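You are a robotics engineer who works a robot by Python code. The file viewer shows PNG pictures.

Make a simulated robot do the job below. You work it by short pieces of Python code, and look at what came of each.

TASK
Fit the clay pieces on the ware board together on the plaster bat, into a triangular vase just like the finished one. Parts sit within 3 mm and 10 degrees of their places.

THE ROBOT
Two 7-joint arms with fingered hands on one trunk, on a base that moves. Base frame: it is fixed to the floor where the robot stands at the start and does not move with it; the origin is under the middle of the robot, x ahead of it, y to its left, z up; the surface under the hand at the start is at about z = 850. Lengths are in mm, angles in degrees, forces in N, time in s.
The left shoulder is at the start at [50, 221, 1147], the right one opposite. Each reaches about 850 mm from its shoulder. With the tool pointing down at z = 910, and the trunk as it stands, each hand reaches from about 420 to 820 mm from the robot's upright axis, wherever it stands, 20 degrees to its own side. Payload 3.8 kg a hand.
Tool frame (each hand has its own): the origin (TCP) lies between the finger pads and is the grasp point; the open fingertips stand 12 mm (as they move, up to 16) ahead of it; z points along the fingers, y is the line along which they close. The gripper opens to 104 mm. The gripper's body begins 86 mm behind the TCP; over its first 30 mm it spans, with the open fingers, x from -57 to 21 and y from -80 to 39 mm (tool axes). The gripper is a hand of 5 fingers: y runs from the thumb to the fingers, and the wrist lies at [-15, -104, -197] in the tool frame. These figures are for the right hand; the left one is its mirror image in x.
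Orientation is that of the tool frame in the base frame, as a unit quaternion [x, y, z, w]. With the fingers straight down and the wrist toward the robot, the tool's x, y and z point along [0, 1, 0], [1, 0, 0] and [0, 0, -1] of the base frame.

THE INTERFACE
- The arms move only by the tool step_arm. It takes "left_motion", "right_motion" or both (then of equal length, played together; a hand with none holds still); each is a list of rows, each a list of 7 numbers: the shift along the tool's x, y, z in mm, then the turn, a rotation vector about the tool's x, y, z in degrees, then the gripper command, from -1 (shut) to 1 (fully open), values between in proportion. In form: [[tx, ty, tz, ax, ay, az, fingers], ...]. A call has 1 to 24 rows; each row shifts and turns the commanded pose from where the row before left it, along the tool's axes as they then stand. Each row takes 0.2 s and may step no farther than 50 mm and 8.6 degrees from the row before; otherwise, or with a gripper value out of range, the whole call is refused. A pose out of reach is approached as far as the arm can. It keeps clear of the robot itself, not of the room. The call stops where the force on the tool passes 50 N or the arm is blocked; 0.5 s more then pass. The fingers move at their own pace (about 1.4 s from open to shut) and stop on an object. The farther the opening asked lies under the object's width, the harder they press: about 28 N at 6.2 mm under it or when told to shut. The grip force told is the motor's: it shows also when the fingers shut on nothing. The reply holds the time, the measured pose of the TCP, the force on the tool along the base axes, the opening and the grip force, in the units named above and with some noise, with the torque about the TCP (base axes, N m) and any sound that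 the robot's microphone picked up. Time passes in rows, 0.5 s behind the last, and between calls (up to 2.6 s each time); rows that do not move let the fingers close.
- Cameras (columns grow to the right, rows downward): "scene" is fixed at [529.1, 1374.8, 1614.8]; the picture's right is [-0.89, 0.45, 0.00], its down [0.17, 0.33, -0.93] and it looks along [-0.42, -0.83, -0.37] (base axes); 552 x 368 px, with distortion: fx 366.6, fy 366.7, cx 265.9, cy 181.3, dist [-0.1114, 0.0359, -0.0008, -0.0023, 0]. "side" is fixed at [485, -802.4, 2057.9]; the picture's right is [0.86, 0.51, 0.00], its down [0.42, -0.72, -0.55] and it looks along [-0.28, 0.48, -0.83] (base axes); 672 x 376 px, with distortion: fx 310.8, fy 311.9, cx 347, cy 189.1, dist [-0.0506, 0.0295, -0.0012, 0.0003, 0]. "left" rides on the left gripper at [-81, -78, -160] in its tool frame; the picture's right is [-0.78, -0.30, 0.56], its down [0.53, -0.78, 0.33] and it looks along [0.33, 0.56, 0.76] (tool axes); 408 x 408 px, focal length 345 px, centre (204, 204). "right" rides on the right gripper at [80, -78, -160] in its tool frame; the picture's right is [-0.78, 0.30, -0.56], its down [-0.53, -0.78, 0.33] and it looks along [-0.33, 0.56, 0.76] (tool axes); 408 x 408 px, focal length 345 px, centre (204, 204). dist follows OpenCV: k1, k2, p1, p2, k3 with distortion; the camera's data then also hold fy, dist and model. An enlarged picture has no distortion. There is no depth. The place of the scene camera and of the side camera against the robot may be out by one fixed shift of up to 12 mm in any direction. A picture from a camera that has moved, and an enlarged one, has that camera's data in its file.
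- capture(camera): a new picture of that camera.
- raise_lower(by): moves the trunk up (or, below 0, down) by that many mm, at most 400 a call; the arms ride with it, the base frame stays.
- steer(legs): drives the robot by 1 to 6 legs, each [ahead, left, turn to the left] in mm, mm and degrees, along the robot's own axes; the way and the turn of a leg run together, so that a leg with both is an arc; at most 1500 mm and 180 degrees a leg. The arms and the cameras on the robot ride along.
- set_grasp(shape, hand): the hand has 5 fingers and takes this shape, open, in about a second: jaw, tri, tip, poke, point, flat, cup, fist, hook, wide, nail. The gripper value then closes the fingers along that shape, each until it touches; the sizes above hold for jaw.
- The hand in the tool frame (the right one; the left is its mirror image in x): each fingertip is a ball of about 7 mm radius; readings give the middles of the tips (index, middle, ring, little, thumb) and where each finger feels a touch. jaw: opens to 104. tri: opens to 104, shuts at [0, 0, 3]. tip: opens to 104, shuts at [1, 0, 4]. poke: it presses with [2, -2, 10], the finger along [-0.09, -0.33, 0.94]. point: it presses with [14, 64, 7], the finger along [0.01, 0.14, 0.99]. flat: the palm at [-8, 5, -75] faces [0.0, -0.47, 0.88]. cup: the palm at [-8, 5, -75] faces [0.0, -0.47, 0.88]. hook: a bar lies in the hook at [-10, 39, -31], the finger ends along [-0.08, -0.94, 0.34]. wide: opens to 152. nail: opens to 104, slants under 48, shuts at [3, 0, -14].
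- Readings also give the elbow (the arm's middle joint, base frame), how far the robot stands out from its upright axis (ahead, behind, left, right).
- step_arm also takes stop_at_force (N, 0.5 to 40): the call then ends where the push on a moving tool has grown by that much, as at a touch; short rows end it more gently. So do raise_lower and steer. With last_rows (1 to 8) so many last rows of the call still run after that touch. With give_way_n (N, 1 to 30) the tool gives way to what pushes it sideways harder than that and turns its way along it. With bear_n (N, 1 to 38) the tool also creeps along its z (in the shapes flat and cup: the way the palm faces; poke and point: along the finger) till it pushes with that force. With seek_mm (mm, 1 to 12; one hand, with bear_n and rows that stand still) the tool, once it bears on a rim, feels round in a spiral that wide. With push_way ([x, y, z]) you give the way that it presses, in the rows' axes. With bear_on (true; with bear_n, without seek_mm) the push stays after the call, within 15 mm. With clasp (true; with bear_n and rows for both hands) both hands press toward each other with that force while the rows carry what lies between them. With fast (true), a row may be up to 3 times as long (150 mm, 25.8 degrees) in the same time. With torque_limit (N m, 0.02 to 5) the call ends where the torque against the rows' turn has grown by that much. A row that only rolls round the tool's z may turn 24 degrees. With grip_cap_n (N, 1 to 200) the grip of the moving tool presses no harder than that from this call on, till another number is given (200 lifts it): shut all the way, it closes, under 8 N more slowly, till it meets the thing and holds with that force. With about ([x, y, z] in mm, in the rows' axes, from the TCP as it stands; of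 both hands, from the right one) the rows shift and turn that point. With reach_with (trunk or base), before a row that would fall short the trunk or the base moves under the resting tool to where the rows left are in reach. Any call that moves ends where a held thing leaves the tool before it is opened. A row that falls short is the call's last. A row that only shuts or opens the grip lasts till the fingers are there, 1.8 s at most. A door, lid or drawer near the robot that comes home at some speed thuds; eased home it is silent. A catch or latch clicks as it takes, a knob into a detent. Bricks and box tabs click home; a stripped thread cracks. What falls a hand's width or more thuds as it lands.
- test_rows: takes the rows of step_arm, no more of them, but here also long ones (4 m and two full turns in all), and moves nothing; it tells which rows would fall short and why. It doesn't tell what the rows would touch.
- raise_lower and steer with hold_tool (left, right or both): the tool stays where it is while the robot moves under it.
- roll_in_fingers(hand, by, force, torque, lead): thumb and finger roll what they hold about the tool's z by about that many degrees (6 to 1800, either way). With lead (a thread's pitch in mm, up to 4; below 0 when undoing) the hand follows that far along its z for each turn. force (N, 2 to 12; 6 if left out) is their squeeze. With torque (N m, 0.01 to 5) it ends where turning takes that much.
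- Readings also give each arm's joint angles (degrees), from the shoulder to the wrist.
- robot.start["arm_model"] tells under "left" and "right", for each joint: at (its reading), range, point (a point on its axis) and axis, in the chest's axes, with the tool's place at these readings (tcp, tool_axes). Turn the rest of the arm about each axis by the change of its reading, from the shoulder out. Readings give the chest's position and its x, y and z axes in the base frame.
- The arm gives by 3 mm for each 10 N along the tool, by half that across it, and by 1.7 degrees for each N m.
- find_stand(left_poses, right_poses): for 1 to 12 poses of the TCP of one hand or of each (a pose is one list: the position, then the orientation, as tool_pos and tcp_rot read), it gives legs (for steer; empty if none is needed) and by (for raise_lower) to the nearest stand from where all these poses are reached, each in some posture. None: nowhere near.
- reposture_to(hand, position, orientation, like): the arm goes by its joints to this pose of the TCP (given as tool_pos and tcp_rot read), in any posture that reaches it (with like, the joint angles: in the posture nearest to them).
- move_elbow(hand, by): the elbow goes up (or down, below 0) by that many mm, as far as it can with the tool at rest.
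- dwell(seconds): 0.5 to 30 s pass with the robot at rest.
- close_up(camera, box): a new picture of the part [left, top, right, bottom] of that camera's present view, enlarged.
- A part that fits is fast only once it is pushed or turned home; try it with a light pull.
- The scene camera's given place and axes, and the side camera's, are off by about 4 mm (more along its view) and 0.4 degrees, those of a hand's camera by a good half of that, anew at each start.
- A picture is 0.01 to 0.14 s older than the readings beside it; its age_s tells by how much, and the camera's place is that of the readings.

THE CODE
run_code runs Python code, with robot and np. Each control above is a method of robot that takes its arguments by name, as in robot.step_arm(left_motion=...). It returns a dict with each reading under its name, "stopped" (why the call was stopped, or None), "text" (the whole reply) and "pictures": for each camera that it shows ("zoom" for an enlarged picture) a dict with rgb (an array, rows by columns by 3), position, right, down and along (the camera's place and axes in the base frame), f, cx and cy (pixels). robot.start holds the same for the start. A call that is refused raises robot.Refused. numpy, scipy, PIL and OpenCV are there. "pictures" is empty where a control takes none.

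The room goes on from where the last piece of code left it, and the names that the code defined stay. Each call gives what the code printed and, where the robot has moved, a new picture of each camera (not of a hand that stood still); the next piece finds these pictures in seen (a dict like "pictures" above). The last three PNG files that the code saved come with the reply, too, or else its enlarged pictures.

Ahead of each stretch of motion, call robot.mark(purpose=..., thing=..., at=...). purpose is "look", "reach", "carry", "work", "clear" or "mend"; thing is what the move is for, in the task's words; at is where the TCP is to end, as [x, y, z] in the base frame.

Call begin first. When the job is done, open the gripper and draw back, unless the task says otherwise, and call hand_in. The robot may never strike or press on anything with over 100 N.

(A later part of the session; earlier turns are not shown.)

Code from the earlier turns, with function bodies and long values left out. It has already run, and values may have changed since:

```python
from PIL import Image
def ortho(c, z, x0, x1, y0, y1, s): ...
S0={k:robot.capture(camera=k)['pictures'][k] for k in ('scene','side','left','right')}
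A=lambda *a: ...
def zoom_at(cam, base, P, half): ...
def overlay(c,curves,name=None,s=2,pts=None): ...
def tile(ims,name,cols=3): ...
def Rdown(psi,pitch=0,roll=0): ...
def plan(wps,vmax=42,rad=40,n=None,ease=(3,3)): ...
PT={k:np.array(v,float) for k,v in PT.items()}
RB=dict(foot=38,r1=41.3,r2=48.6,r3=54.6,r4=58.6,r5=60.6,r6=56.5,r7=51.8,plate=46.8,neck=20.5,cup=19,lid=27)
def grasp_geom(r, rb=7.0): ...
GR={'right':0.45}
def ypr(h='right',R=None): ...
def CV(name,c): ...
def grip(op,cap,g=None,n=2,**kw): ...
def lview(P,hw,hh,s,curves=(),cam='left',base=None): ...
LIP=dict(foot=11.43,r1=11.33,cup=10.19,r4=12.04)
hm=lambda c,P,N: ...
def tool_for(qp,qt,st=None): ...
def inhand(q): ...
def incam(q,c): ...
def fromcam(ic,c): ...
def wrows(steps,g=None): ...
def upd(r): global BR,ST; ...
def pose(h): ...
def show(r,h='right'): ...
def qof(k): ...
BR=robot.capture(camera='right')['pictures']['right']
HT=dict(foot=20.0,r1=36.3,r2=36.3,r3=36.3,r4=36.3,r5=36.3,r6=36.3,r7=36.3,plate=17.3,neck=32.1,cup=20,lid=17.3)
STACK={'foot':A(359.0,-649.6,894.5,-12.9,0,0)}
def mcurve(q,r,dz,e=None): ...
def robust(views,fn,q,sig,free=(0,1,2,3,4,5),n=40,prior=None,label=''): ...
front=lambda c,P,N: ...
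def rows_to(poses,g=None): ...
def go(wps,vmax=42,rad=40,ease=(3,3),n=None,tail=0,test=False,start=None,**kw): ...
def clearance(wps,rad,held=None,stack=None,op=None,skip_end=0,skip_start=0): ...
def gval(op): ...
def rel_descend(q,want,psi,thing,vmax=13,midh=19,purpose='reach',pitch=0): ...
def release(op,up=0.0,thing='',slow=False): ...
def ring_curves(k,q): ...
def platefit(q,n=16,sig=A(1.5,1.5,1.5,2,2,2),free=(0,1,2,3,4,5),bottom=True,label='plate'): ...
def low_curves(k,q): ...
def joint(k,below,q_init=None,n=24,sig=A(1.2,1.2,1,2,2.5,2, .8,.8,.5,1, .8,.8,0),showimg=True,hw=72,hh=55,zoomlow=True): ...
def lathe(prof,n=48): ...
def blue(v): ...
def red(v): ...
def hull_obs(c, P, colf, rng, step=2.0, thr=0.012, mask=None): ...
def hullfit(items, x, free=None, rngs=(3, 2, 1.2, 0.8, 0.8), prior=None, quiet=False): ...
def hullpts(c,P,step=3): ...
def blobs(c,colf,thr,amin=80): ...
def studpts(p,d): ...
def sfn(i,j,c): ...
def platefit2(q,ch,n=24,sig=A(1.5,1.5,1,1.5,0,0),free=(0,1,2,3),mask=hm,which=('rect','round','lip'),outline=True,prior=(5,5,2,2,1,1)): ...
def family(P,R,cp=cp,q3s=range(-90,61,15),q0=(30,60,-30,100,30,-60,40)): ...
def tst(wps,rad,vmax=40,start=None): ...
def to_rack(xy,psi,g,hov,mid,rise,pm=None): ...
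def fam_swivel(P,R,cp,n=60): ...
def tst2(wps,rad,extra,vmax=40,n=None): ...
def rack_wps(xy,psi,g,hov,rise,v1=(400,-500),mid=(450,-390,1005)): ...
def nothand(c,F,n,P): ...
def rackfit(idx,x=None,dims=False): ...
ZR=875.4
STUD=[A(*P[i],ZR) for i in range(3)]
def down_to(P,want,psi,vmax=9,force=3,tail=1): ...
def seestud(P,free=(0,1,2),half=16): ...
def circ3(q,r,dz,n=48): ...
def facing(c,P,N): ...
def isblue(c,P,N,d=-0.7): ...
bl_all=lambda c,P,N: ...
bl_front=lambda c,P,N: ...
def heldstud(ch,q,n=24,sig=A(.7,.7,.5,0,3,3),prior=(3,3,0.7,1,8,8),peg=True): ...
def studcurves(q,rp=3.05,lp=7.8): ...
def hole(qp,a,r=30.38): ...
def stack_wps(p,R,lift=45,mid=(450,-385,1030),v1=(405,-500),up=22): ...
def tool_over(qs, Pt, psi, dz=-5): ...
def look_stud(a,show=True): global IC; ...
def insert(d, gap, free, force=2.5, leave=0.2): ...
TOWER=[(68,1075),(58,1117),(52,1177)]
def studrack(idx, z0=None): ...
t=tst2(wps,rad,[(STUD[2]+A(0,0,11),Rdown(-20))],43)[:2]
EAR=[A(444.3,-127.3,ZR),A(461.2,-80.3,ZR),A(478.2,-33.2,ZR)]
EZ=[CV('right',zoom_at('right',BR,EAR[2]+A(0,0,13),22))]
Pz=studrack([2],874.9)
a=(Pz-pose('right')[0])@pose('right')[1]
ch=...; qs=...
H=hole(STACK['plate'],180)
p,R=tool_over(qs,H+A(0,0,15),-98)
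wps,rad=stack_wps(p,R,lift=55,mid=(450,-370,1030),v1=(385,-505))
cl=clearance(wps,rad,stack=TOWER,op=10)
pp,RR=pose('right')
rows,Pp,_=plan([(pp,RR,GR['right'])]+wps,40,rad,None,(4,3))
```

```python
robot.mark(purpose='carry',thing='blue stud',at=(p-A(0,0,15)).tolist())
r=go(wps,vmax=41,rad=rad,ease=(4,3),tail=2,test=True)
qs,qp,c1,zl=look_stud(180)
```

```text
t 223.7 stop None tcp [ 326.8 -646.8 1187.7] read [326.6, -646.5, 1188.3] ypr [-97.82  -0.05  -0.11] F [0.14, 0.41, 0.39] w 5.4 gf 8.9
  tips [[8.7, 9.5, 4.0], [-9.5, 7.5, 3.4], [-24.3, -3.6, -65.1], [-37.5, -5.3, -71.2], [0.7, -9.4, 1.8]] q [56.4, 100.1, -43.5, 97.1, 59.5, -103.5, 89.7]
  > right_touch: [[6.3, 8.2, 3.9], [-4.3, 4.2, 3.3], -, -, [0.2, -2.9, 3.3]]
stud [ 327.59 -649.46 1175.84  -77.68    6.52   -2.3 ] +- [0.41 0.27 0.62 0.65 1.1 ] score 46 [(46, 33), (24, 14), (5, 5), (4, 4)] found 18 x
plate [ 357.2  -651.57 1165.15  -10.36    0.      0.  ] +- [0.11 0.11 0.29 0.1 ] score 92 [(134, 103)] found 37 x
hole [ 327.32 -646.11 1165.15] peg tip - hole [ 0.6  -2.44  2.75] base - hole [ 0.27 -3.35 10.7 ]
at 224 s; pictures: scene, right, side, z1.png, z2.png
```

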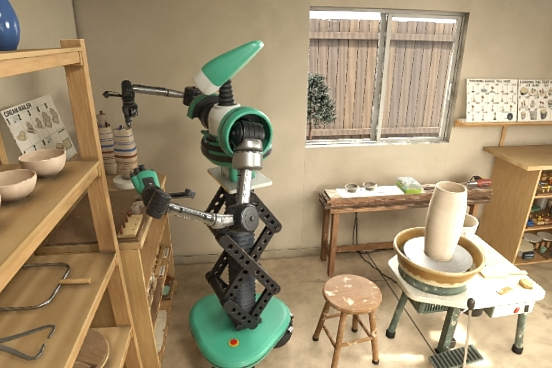

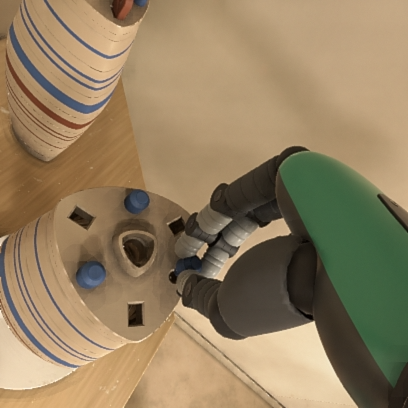

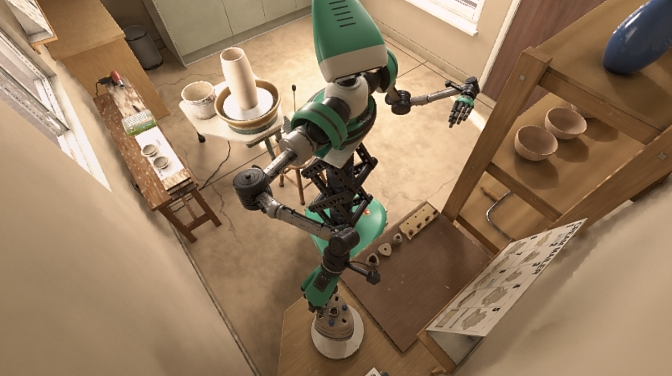

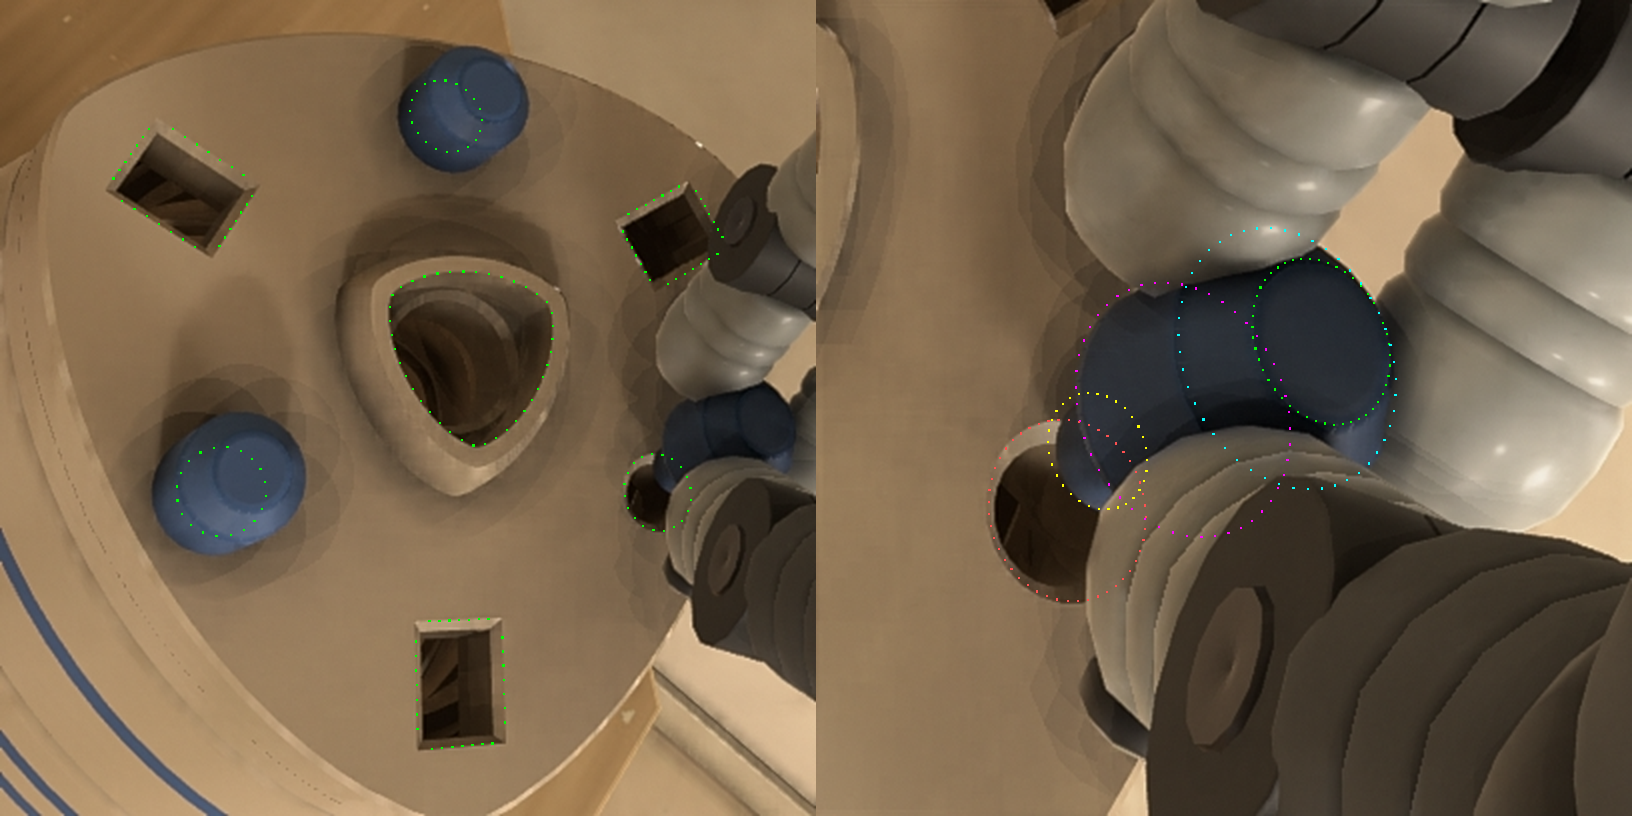

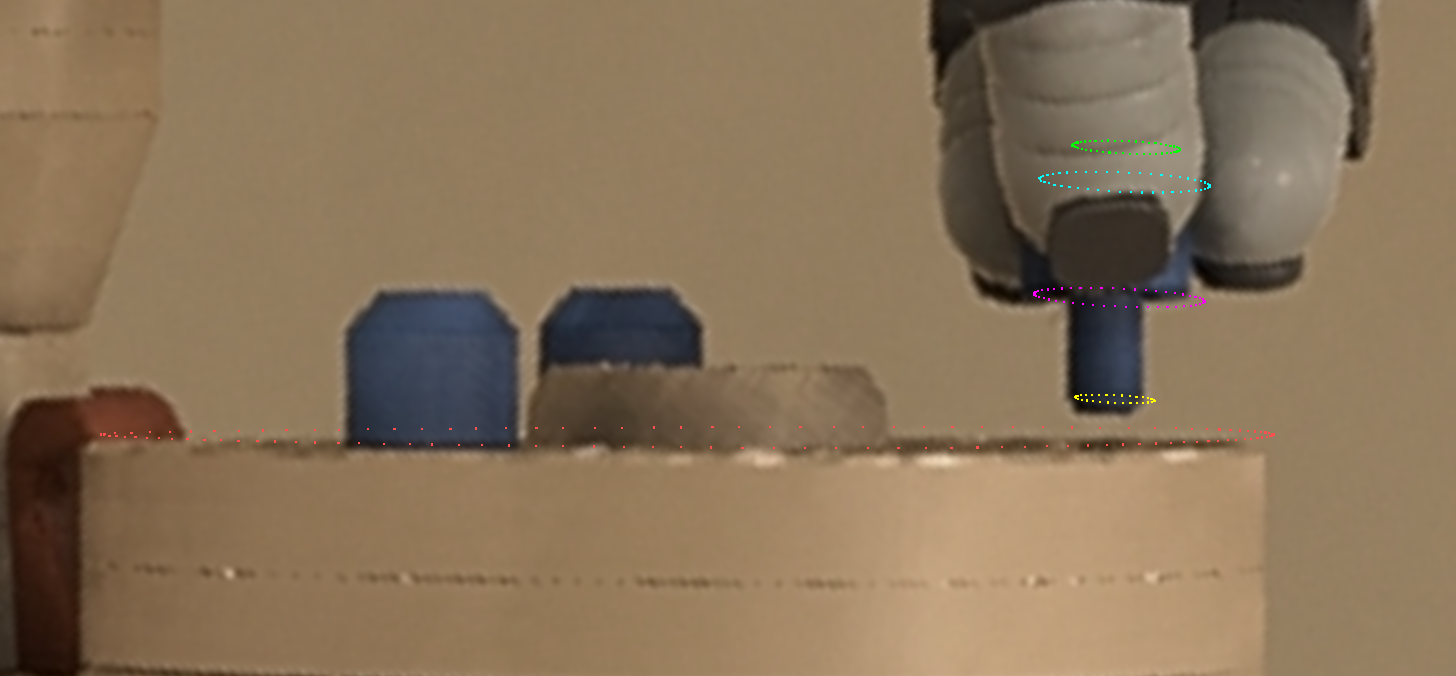

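```python
def insert2(qh,qt,free,force=2.5,leave=0.0,peg=9.0):
    # qh: held pose (base centre); qt: seated pose; free: drop before the peg enters
    gap=qh[2]-qt[2]; f=max(free-1.2,0.5); rest=gap-leave-f; ps=[]
    for k,dz in [(0.55,f*0.3),(0.92,f*0.65),(1,f)]+[(1,f+rest*u) for u in(0.12,0.28,0.48,0.70,0.88,1,1)]:
        q=qh+(qt-qh)*k; q[2]=qh[2]-dz; ps.append(tool_for(qh,q))
    r=upd(robot.step_arm(right_motion=rows_to(ps),stop_at_force=force)); show(r); return r
Hh=hole(qp,180); qh=A(Hh[0]+0.3,Hh[1]-3.0,Hh[2]+11.6,0,5.5,-0.5); qt=A(*Hh,0,1.2,-0.5)
r=insert2(qh,qt,2.4,leave=0.2)
qs,qp,c1,zl=look_stud(180)
```

```text
t 227.0 stop stopped in row 10 (right hand): the force on the tool changed by as much as was asked; the commanded pose now lies on the row's line, as far along as the tool got tcp [ 327.3 -641.8 1175.7] read [327.4, -642.1, 1177.2] ypr [-97.95  -4.04   0.32] F [-0.6, 0.2, -0.2] w 5.1 gf 8.9
  tips [[8.7, 9.5, 4.0], [-9.5, 7.5, 3.4], [-24.3, -3.6, -65.1], [-37.5, -5.3, -71.2], [0.7, -9.4, 1.8]] q [54.9, 101.5, -45.6, 101.4, 57.1, -102.1, 94.1]
  > right_touch: [[6.3, 6.9, 4.0], [-4.4, 4.9, 3.3], -, -, [1.6, -5.3, 4.2]]
  > stopped in row 10 (right hand): the force on the tool changed by as much as was asked; the commanded pose now lies on the row's line, as far along as the tool got
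stud [ 328.34 -645.45 1164.01  -77.79    1.07   -3.55] +- [0.5  0.47 0.67 1.55 1.39] score 41 [(48, 34), (24, 17), (0, 0), (0, 0)] found 18 x
plate [ 357.49 -650.97 1164.27  -10.61    0.      0.  ] +- [0.1  0.13 0.25 0.12] score 88 [(122, 103)] found 37 x
hole [ 327.63 -645.37 1164.27] peg tip - hole [ 1.21  0.07 -8.25] base - hole [ 0.71 -0.08 -0.27]
at 227 s; pictures: scene, right, side, z1.png, z2.png
```

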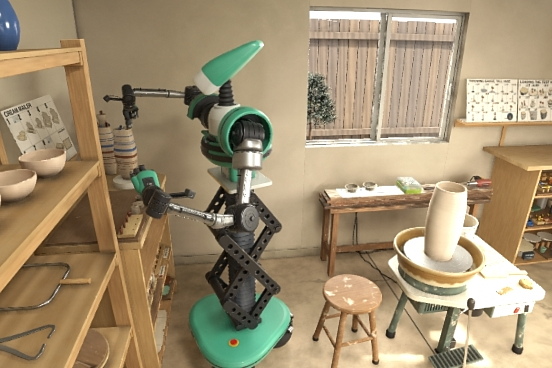

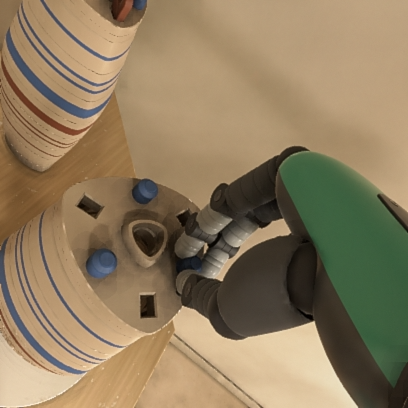

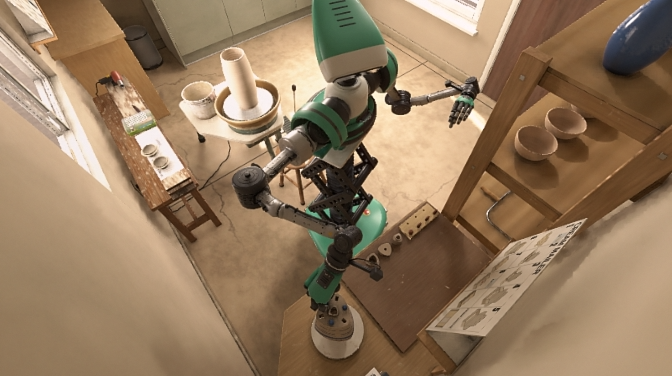

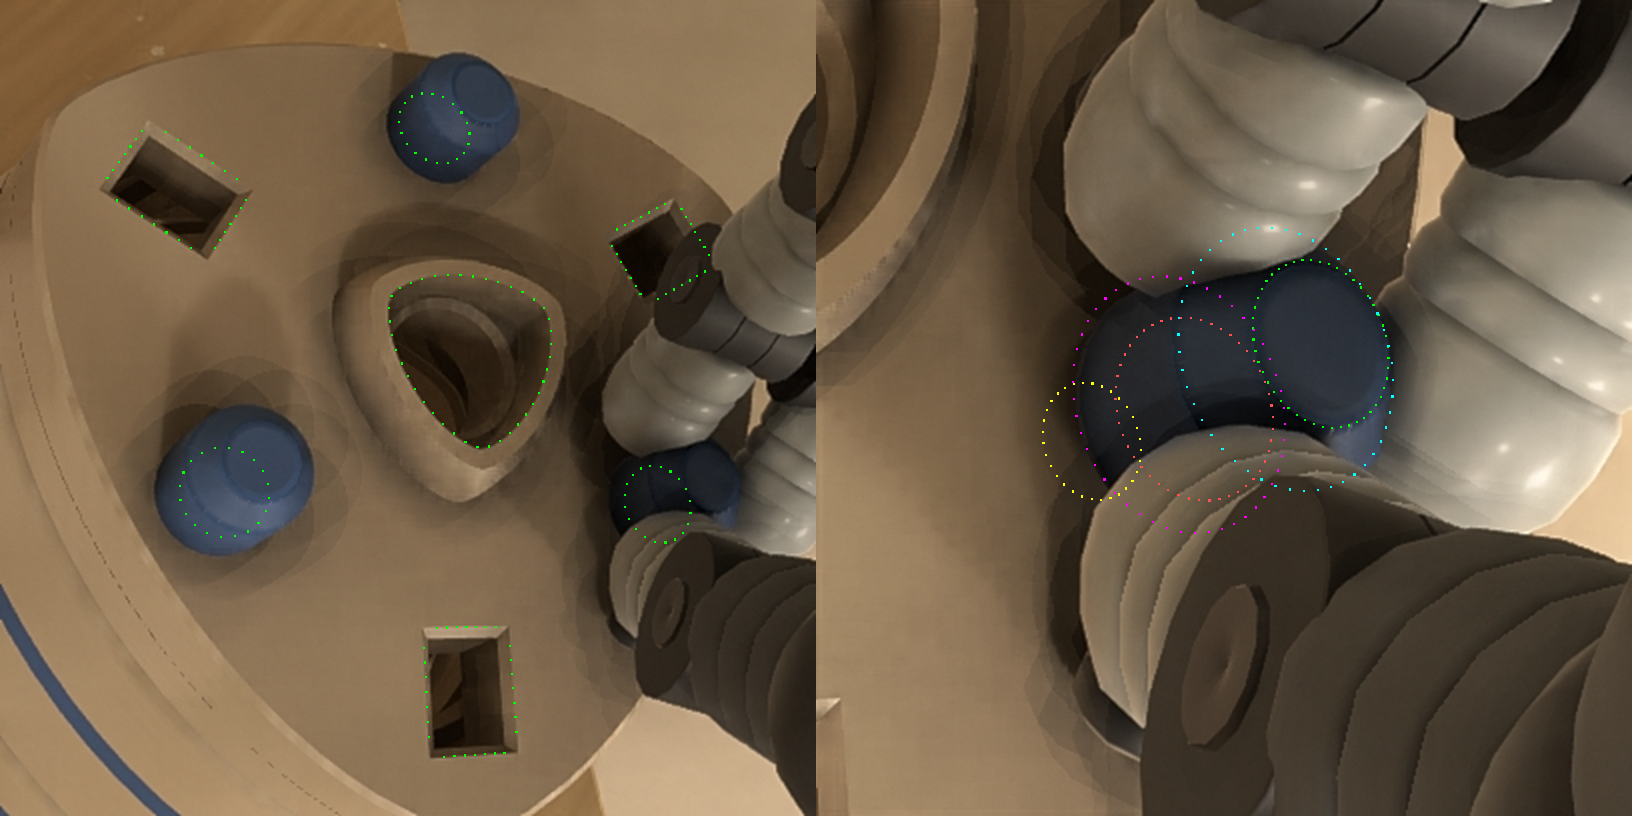

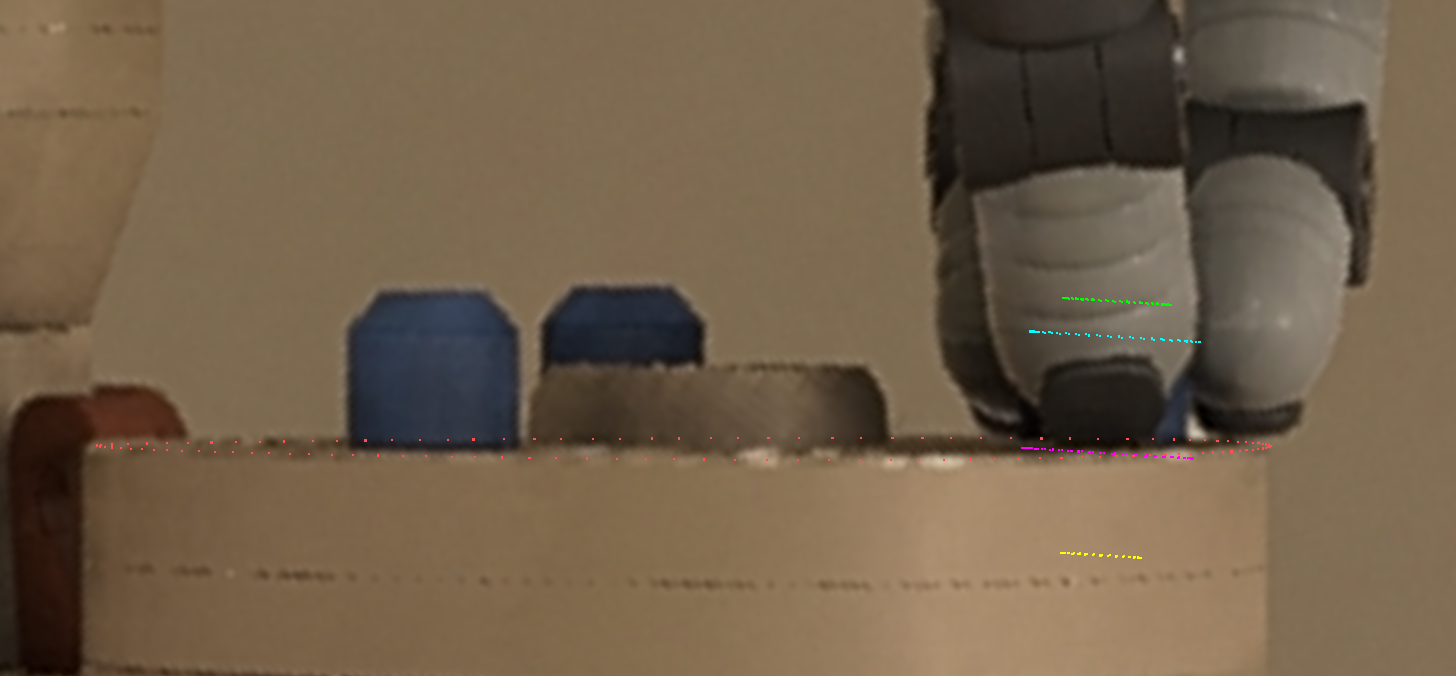

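```python
r=release(20,0.8,'blue stud')
z=CV('side',zoom_at('side',S0['side'],A(366,-295,880),100))
overlay(z,[mcurve(qof(k),PT[k][4],0)[0] for k in('neck','cup','lid')],'z1.png',s=2)
ch=CV('right',zoom_at('right',BR,mcurve(STACK['plate'],42,0)[0],4)); overlay(ch,[],'z2.png',s=2)
print({k:(PT[k],RB[k],HT[k]) for k in('neck','cup','lid')})
```

```text
t 228.7 stop None tcp [ 327.1 -642.  1177.3] read [326.6, -641.2, 1177.3] ypr [-97.88  -4.13   0.32] F [0.5, 0.3, -0.1] w 23.0 gf 0.0
  tips [[8.4, 17.0, 4.7], [-9.0, 17.3, 3.1], [-25.1, -6.4, -56.0], [-37.1, -8.0, -62.9], [-0.3, -17.7, 2.1]] q [55.0, 101.4, -45.5, 101.4, 57.0, -102.2, 94.0]
{'neck': (array([ 389.32, -229.4 ,  -22.19,  892.37,   18.88]), 20.5, 32.1), 'cup': (array([ 343.83, -360.76,   -5.88,  880.24,   26.88]), 19, 20), 'lid': (array([ 365.98, -293.17,  -29.52,  877.54,   26.96]), 27, 17.3)}
at 229 s; pictures: scene, right, side, z1.png, z2.png
```

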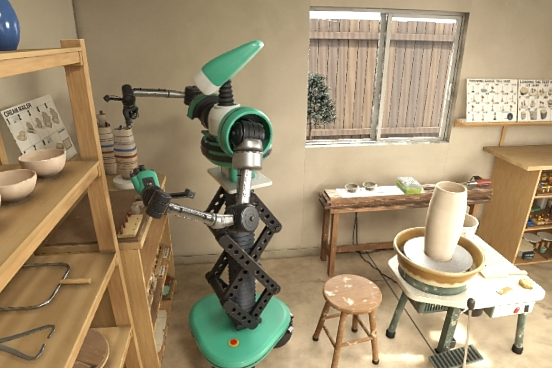

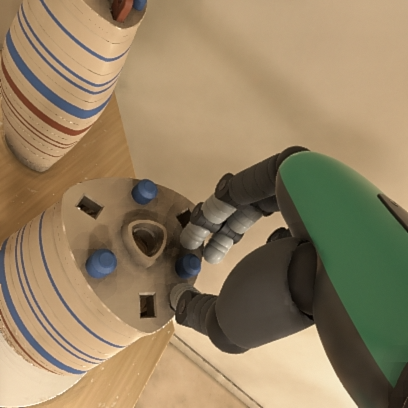

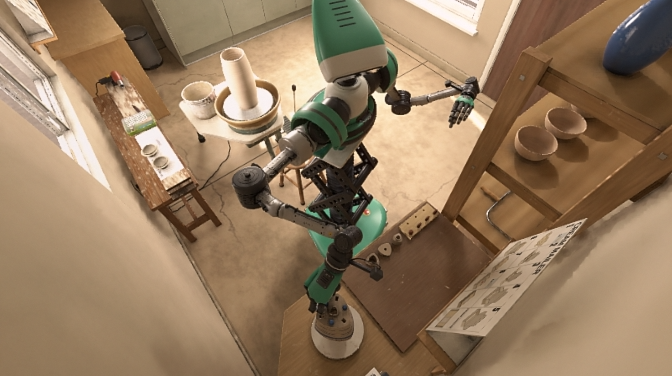

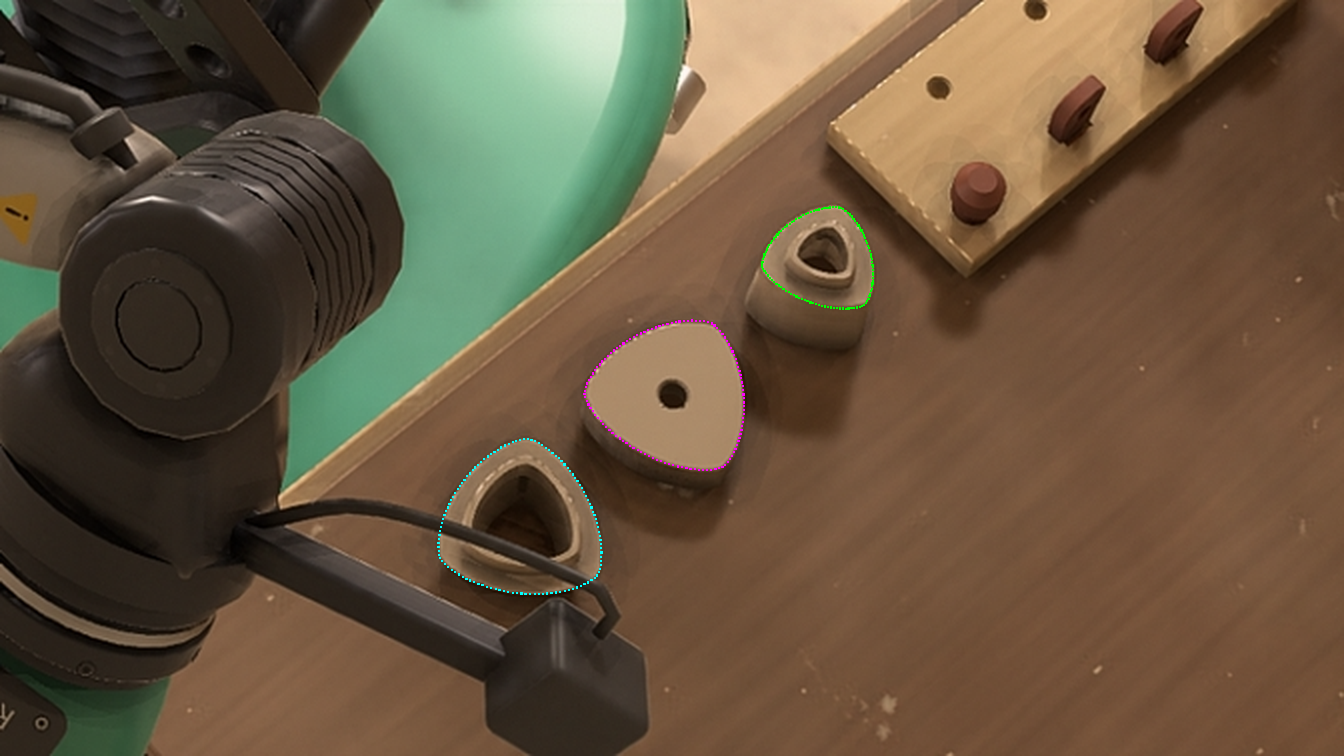

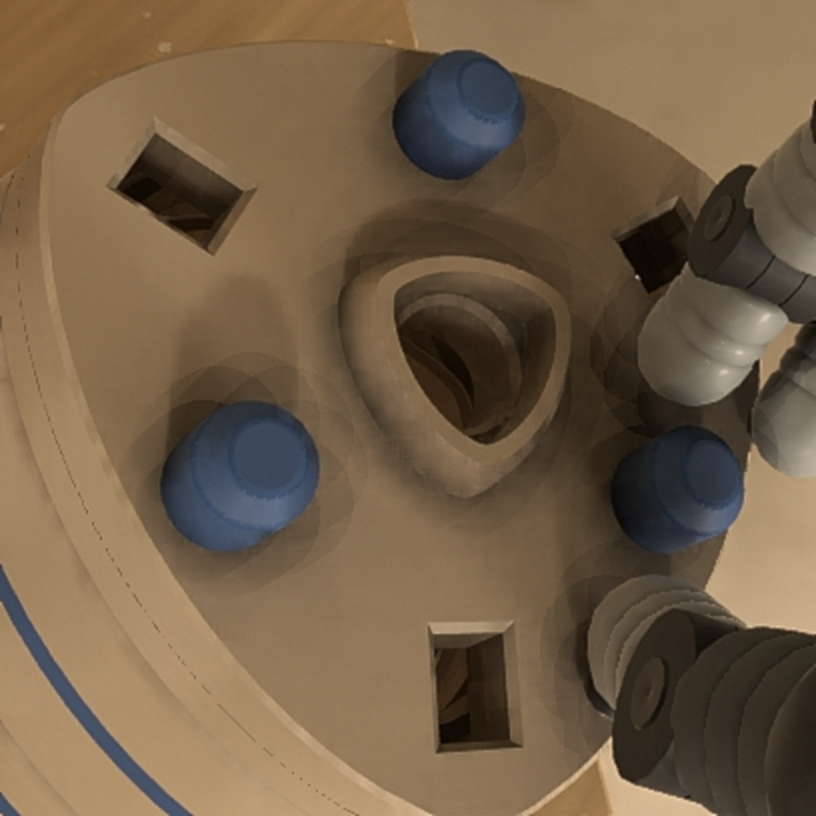

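```python
q=qof('neck'); w,off=grasp_geom(19.4); print(w,off)
psi=-22; xy=q[:2]+Rdown(psi)[:2,1]*off
def board_wps(xy,psi,g,hov,rise,v1=(390,-505),mid=(440,-400,1020)):
    pt,Rt=pose('right'); p0=ypr()[0]
    return [(A(pt[0],pt[1],rise+4),Rt,GR['right']),(A(*v1,rise-2),Rdown(p0+(psi-p0)*0.4),(g+GR['right'])/2),(A(*mid),Rdown(p0+(psi-p0)*0.82),g),(A(xy[0]+1,xy[1]-5,hov+34),Rdown(psi),g),(A(*xy,hov),Rdown(psi),g)],[14,50,90,26]
wps,rad=board_wps(xy,psi,gval(56),918,1208)
print(tst2(wps,rad,[(A(*xy,888),Rdown(psi)),(A(428,-44,887),Rdown(-20))],40)[:2],clearance(wps,rad,stack=TOWER,op=30))
pp,RR=pose('right'); rows,Pp,_=plan([(pp,RR,GR['right'])]+wps,40,rad); print(Pp.round()[:8])
```

```text
35.927099457928506 0.6587497289642528
(19, 'every row is in reach') {'shelf': 133, 'post': 164, 'rail': 164, 'model': 167, 'stack': -14}
[[ 327. -642. 1177.]
 [ 327. -642. 1186.]
 [ 328. -640. 1207.]
 [ 340. -613. 1211.]
 [ 354. -583. 1209.]
 [ 368. -553. 1208.]
 [ 382. -523. 1203.]
 [ 394. -496. 1185.]]
at 229 s; pictures: scene, side
```

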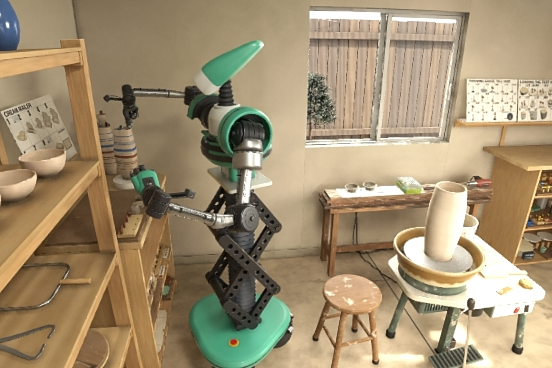

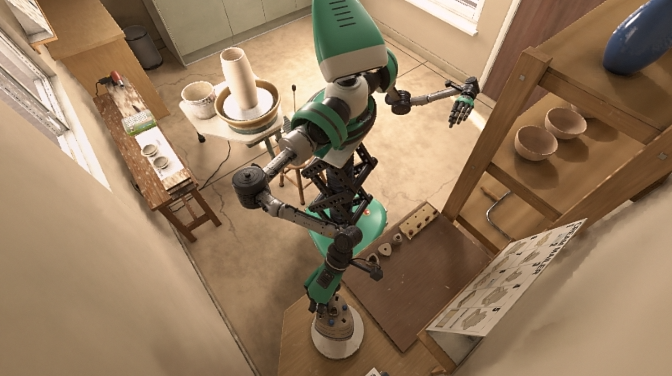

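```python
robot.mark(purpose='reach',thing='neck piece',at=[*xy,889])
r=go(wps,vmax=40,rad=rad,tail=2)
LIP['neck']=11.3
ch=CV('right',zoom_at('right',BR,q[:3]-A(0,0,8),28))
overlay(ch,[c[0] for c in ring_curves('neck',q)]+[mcurve(q,RB['neck'],-HT['neck'])[0]],'z1.png',s=2)
Image.fromarray(ortho(ch,892.4,q[0]-35,q[0]+35,q[1]-35,q[1]+35,10)).save('z2.png')
```

```text
t 233.0 stop None tcp [ 389.9 -229.4  917.2] read [390.0, -230.0, 918.4] ypr [-22.24  -0.1   -0.05] F [0.19, -0.06, -0.25] w 56.0 gf 0.0
  tips [[8.1, 35.0, 4.1], [-9.4, 36.0, 4.0], [-25.3, -6.6, -55.3], [-35.8, -7.8, -62.2], [-1.5, -36.8, 2.8]] q [35.6, 65.4, -65.0, 129.7, 18.9, -80.6, 89.1]
at 233 s; pictures: scene, right, side, z1.png, z2.png
```

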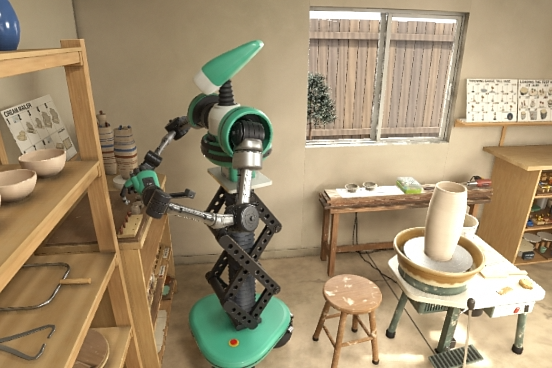

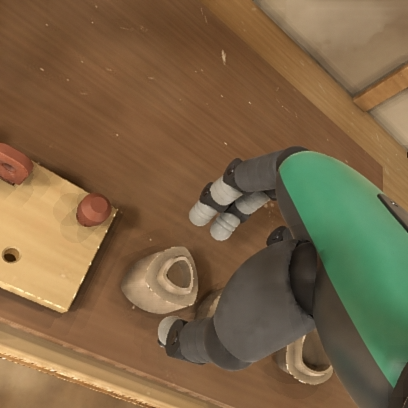

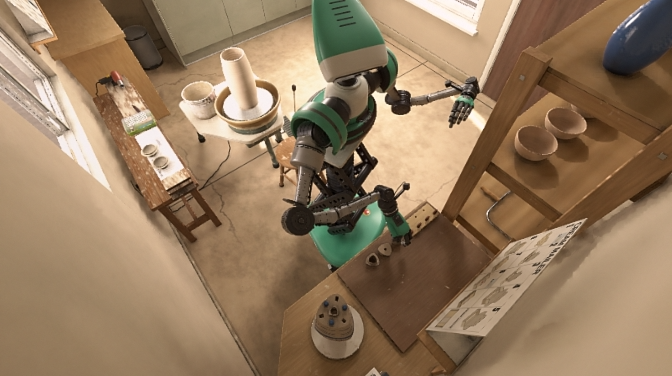

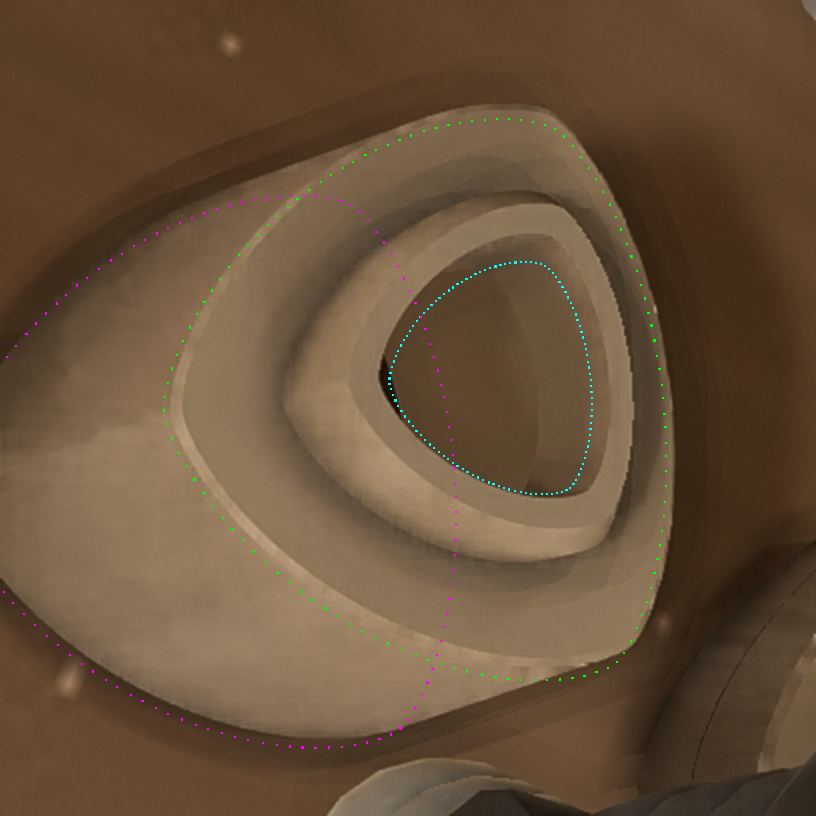

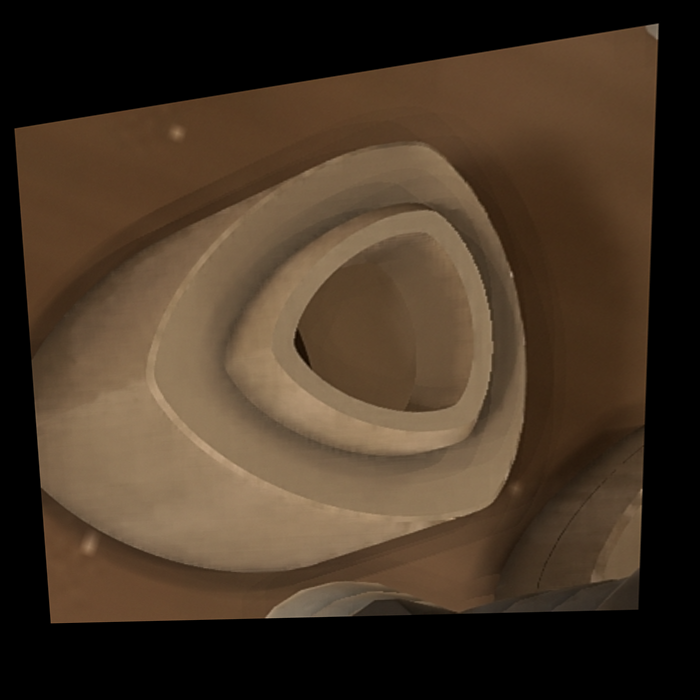

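```python
ch=CV('right',zoom_at('right',BR,q[:3]-A(0,0,14),36))
fn=lambda x:[mcurve(x[:6],x[8],0),mcurve(x[:6],x[6],x[9]),mcurve(x[:6],x[7],-HT['neck'])]
x=robust([(ch,[(0,0,hm),(1,1,hm),(2,0,front)],0.12)],fn,np.r_[q+A(1,-.6,0,0,0,0),8.6,20.5,18.7,6.3],A(.6,.6,0,1,0,0,.4,.4,.3,.4),free=(0,1,3,6,7,8,9),n=30,label='neck')
overlay(ch,[c[0] for c in fn(x)],'z1.png',s=2)
tile([lview(q[:3]-A(0,0,12),32,28,12,[c[0] for c in fn(x)],cam='scene'),lview(A(455,-885,1190),50,45,8)],'z2.png')
```

```text
neck [ 390.1  -229.87  892.37  -20.02    0.      0.      8.66   20.69   19.04    6.54] +- [0.03 0.05 0.32 0.03 0.06 0.04 0.11] score 241 [(120, 89), (120, 120), (46, 45)] found 45 x
at 233 s; pictures: z1.png, z2.png
```

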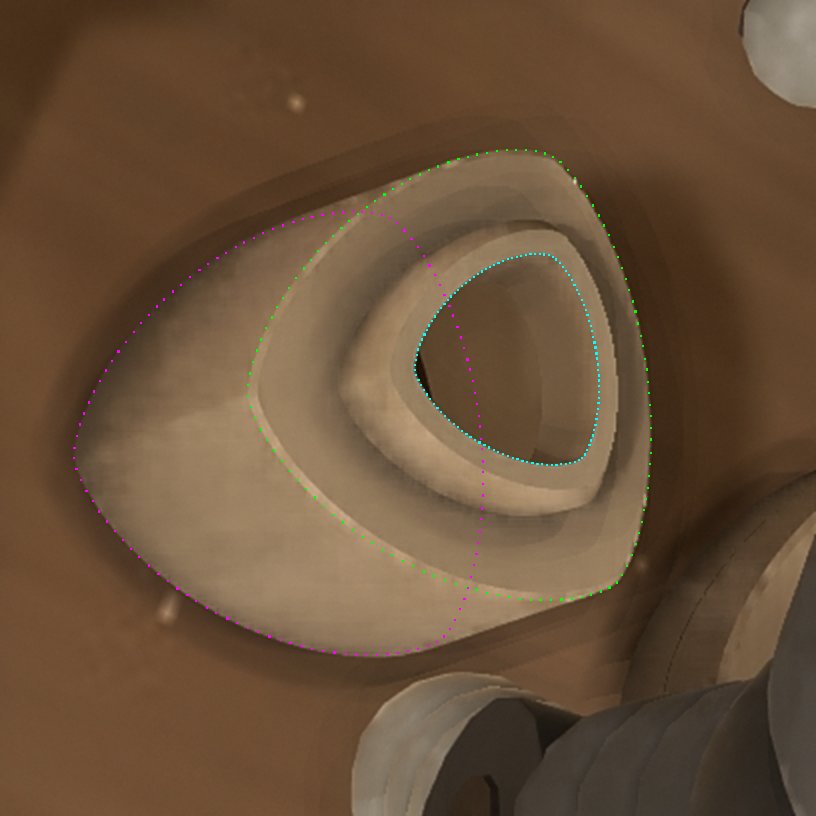

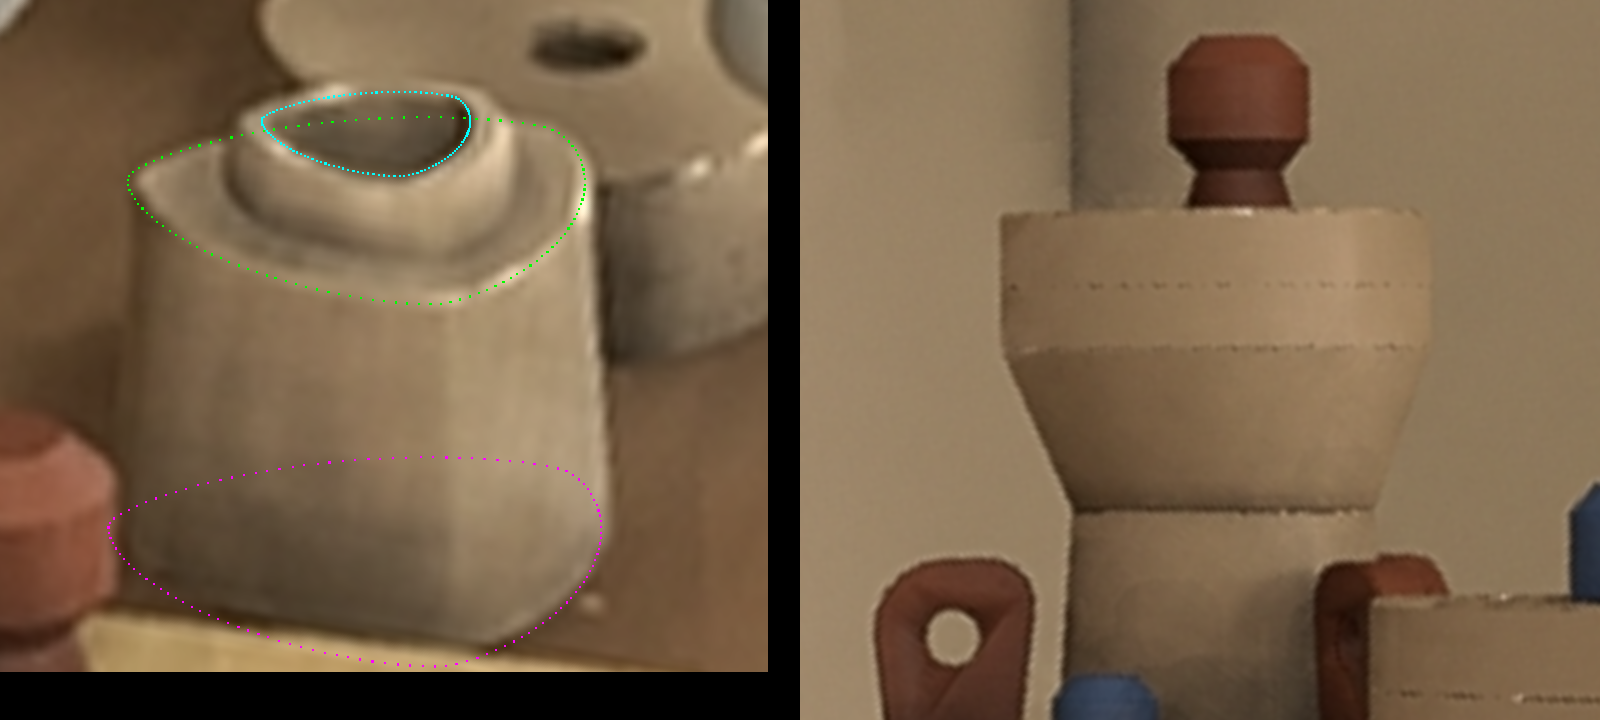

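```python
q=x[:6].copy(); PT['neck'][:]=[q[0],q[1],q[3],q[2],19.04]; RB['neck']=20.69; LIP['neck']=19.04-8.66
KN=[CV('right',zoom_at('right',BR,A(427,-181,885),18))]
r=rel_descend(q,(0,-1.0,-3.5),q[3],'neck piece',vmax=12,midh=14)
def fitpart(k,q,free=(0,1,2,3),n=12,sig=A(1,1,.7,1,1,1),prior=(4,4,1.0,4,3,3),margin=8):
    fn0=lambda q: [ring_curves(k,q)[0],ring_curves(k,q)[-1],mcurve(q,RB[k],-HT[k])]
    ch=CV('right',zoom_at('right',BR,np.vstack([c[0] for c in fn0(q)]),margin))
    q=robust([(ch,[(0,0,hm),(2,0,front)]+([(1,1,hm)] if k!='lid' else []),0.12)],fn0,q,sig,n=n,free=free,prior=prior,label=k)
    overlay(ch,[c[0] for c in fn0(q)],'z1.png',s=2); print('in tool',inhand(q)[0],'dphi',q[3]-ypr()[0]); return q,ch
q,ch=fitpart('neck',q); a=inhand(q)[0]
if abs(a[0])<1.5 and abs(a[1]+1)<2:
    r=grip(10,13,n=1)
    qh,ch=fitpart('neck',q,free=range(6))
```

```text
t 234.5 stop None tcp [ 390.8 -231.6  891. ] read [389.8, -231.2, 891.2] ypr [-20.06  -0.17  -0.17] F [0.2, 0.0, 0.4] w 56.0 gf 0.1
  tips [[8.1, 35.0, 4.1], [-9.4, 36.0, 4.0], [-25.3, -6.6, -55.3], [-35.8, -7.8, -62.2], [-1.5, -36.8, 2.8]] q [33.4, 64.8, -66.5, 126.5, 15.7, -75.7, 88.5]
neck [ 390.79 -231.01  892.99  -19.96    0.      0.  ] +- [0.07 0.13 0.22 0.36] score 206 [(120, 90), (47, 46), (119, 100)] found 18 x
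in tool [ 0.55 -0.18 -2.02] dphi 0.10319425084130174
t 235.8 stop None tcp [ 391.3 -230.5  889.8] read [390.0, -230.0, 890.8] ypr [-19.94  -0.18  -0.07] F [0.28, -0.29, 0.34] w 30.6 gf 13.2
  tips [[8.9, 22.2, 4.9], [-9.0, 22.6, 3.8], [-24.6, -6.0, -60.3], [-36.1, -7.5, -64.7], [0.2, -23.6, 2.7]] q [33.4, 64.6, -66.6, 126.3, 15.6, -75.8, 88.4]
  > right_touch: [[6.2, 18.7, 4.0], [-6.3, 18.2, 4.8], -, -, [1.0, -17.7, 3.6]]
neck [ 391.91 -230.43  893.02  -21.27   -0.78    1.33] +- [0.07 0.14 0.24 0.41 0.15 0.15] score 204 [(105, 78), (40, 39), (109, 101)] found 18 x
in tool [ 0.3   0.54 -3.17] dphi -1.3352651842763628
at 236 s; pictures: scene, right, side, z1.png
```

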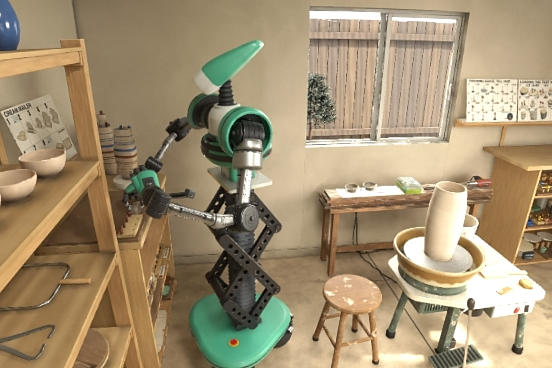

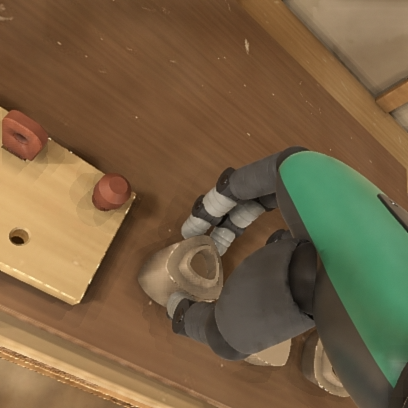

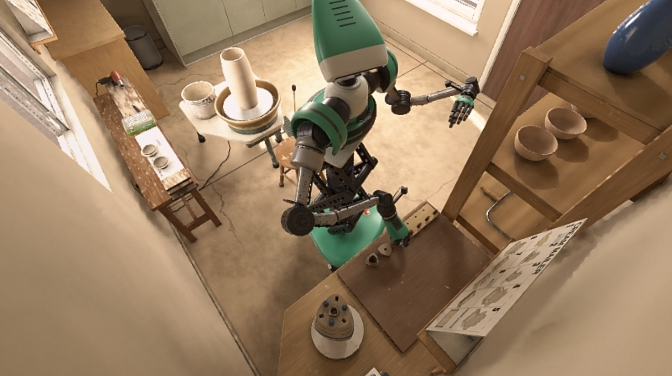

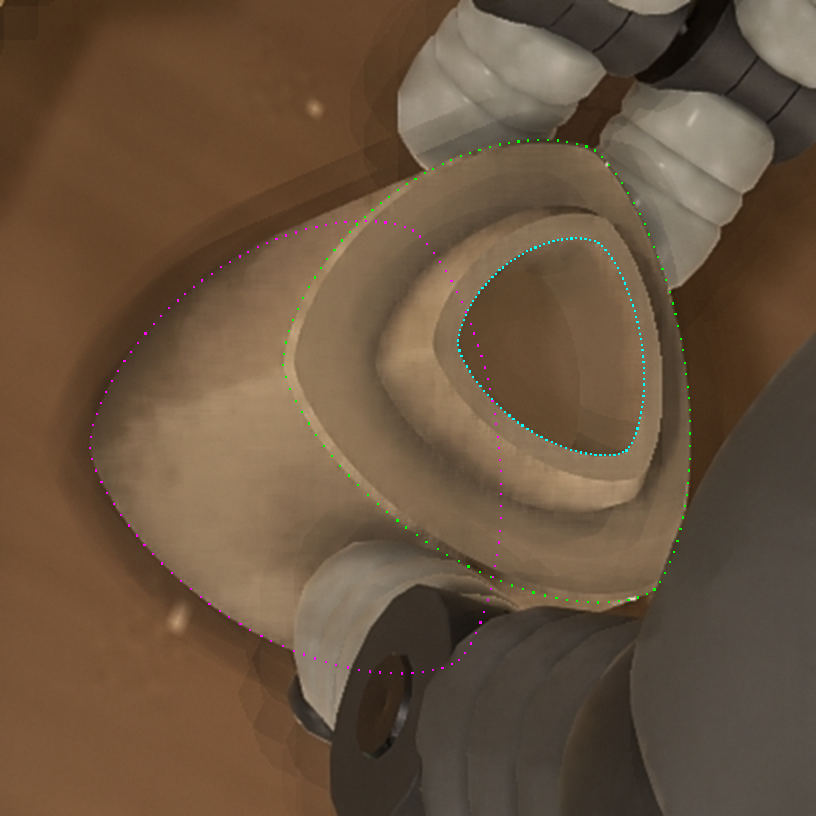

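```python
robot.mark(purpose='carry',thing='neck piece',at=[357,-652,1194])
IC=incam(qh,ch); a0=inhand(qh)[0]
r=upd(robot.step_arm(right_motion=wrows([(0,0,3),(0,0,7),(0,0,9),(0,0,6)]))); show(r)
qh,ch=fitpart('neck',fromcam(IC,CV('right',BR)),free=range(6)); IC=incam(qh,ch)
s=STACK['plate']; p,R=tool_for(qh,A(s[0],s[1],s[2]+HT['neck']+15,s[3],0,0)); print(p,ypr(R=R))
wps,rad=stack_wps(p,R,lift=30,mid=(440,-385,1050),v1=(395,-500),up=18)
cl=clearance(wps,rad,(inhand(qh)[0],23,32),stack=TOWER,op=32); print(cl,tst2(wps,rad,[(p-A(0,0,15),R)],38)[:2])
pp,RR=pose('right'); rows,Pp,_=plan([(pp,RR,GR['right'])]+wps,38,rad); print(Pp.round()[-9:])
```

```text
t 237.0 stop None tcp [ 391.  -228.5  914.6] read [390.4, -229.8, 914.9] ypr [-19.96  -0.22  -0.02] F [0.5, -0.2, -0.9] w 29.4 gf 13.1
  tips [[8.9, 22.2, 4.9], [-8.7, 21.1, 3.7], [-24.9, -4.9, -64.7], [-37.6, -5.5, -69.9], [0.2, -23.6, 2.7]] q [34.9, 66.0, -64.5, 129.4, 18.9, -78.3, 87.1]
  > right_touch: [[6.2, 18.8, 3.8], [-6.3, 17.6, 5.2], -, -, [-0.8, -18.5, 3.1]]
neck [ 390.53 -228.34  917.4   -21.28   -0.42    1.07] +- [0.07 0.17 0.27 0.49 0.17 0.17] score 182 [(94, 49), (40, 38), (118, 112)] found 17 x
in tool [-0.06 -0.5  -2.77] dphi -1.3195458830837339
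[ 358.36 -652.39 1209.04] [-9.08 -1.09  0.74]
{'shelf': 150, 'post': 166, 'rail': 166, 'model': 122, 'stack': 21} (19, 'every row is in reach')
[[ 411. -458. 1164.]
 [ 404. -477. 1194.]
 [ 395. -503. 1217.]
 [ 386. -537. 1228.]
 [ 378. -572. 1228.]
 [ 369. -607. 1228.]
 [ 362. -638. 1227.]
 [ 358. -652. 1216.]
 [ 358. -652. 1209.]]
at 237 s; pictures: scene, right, side, z1.png
```

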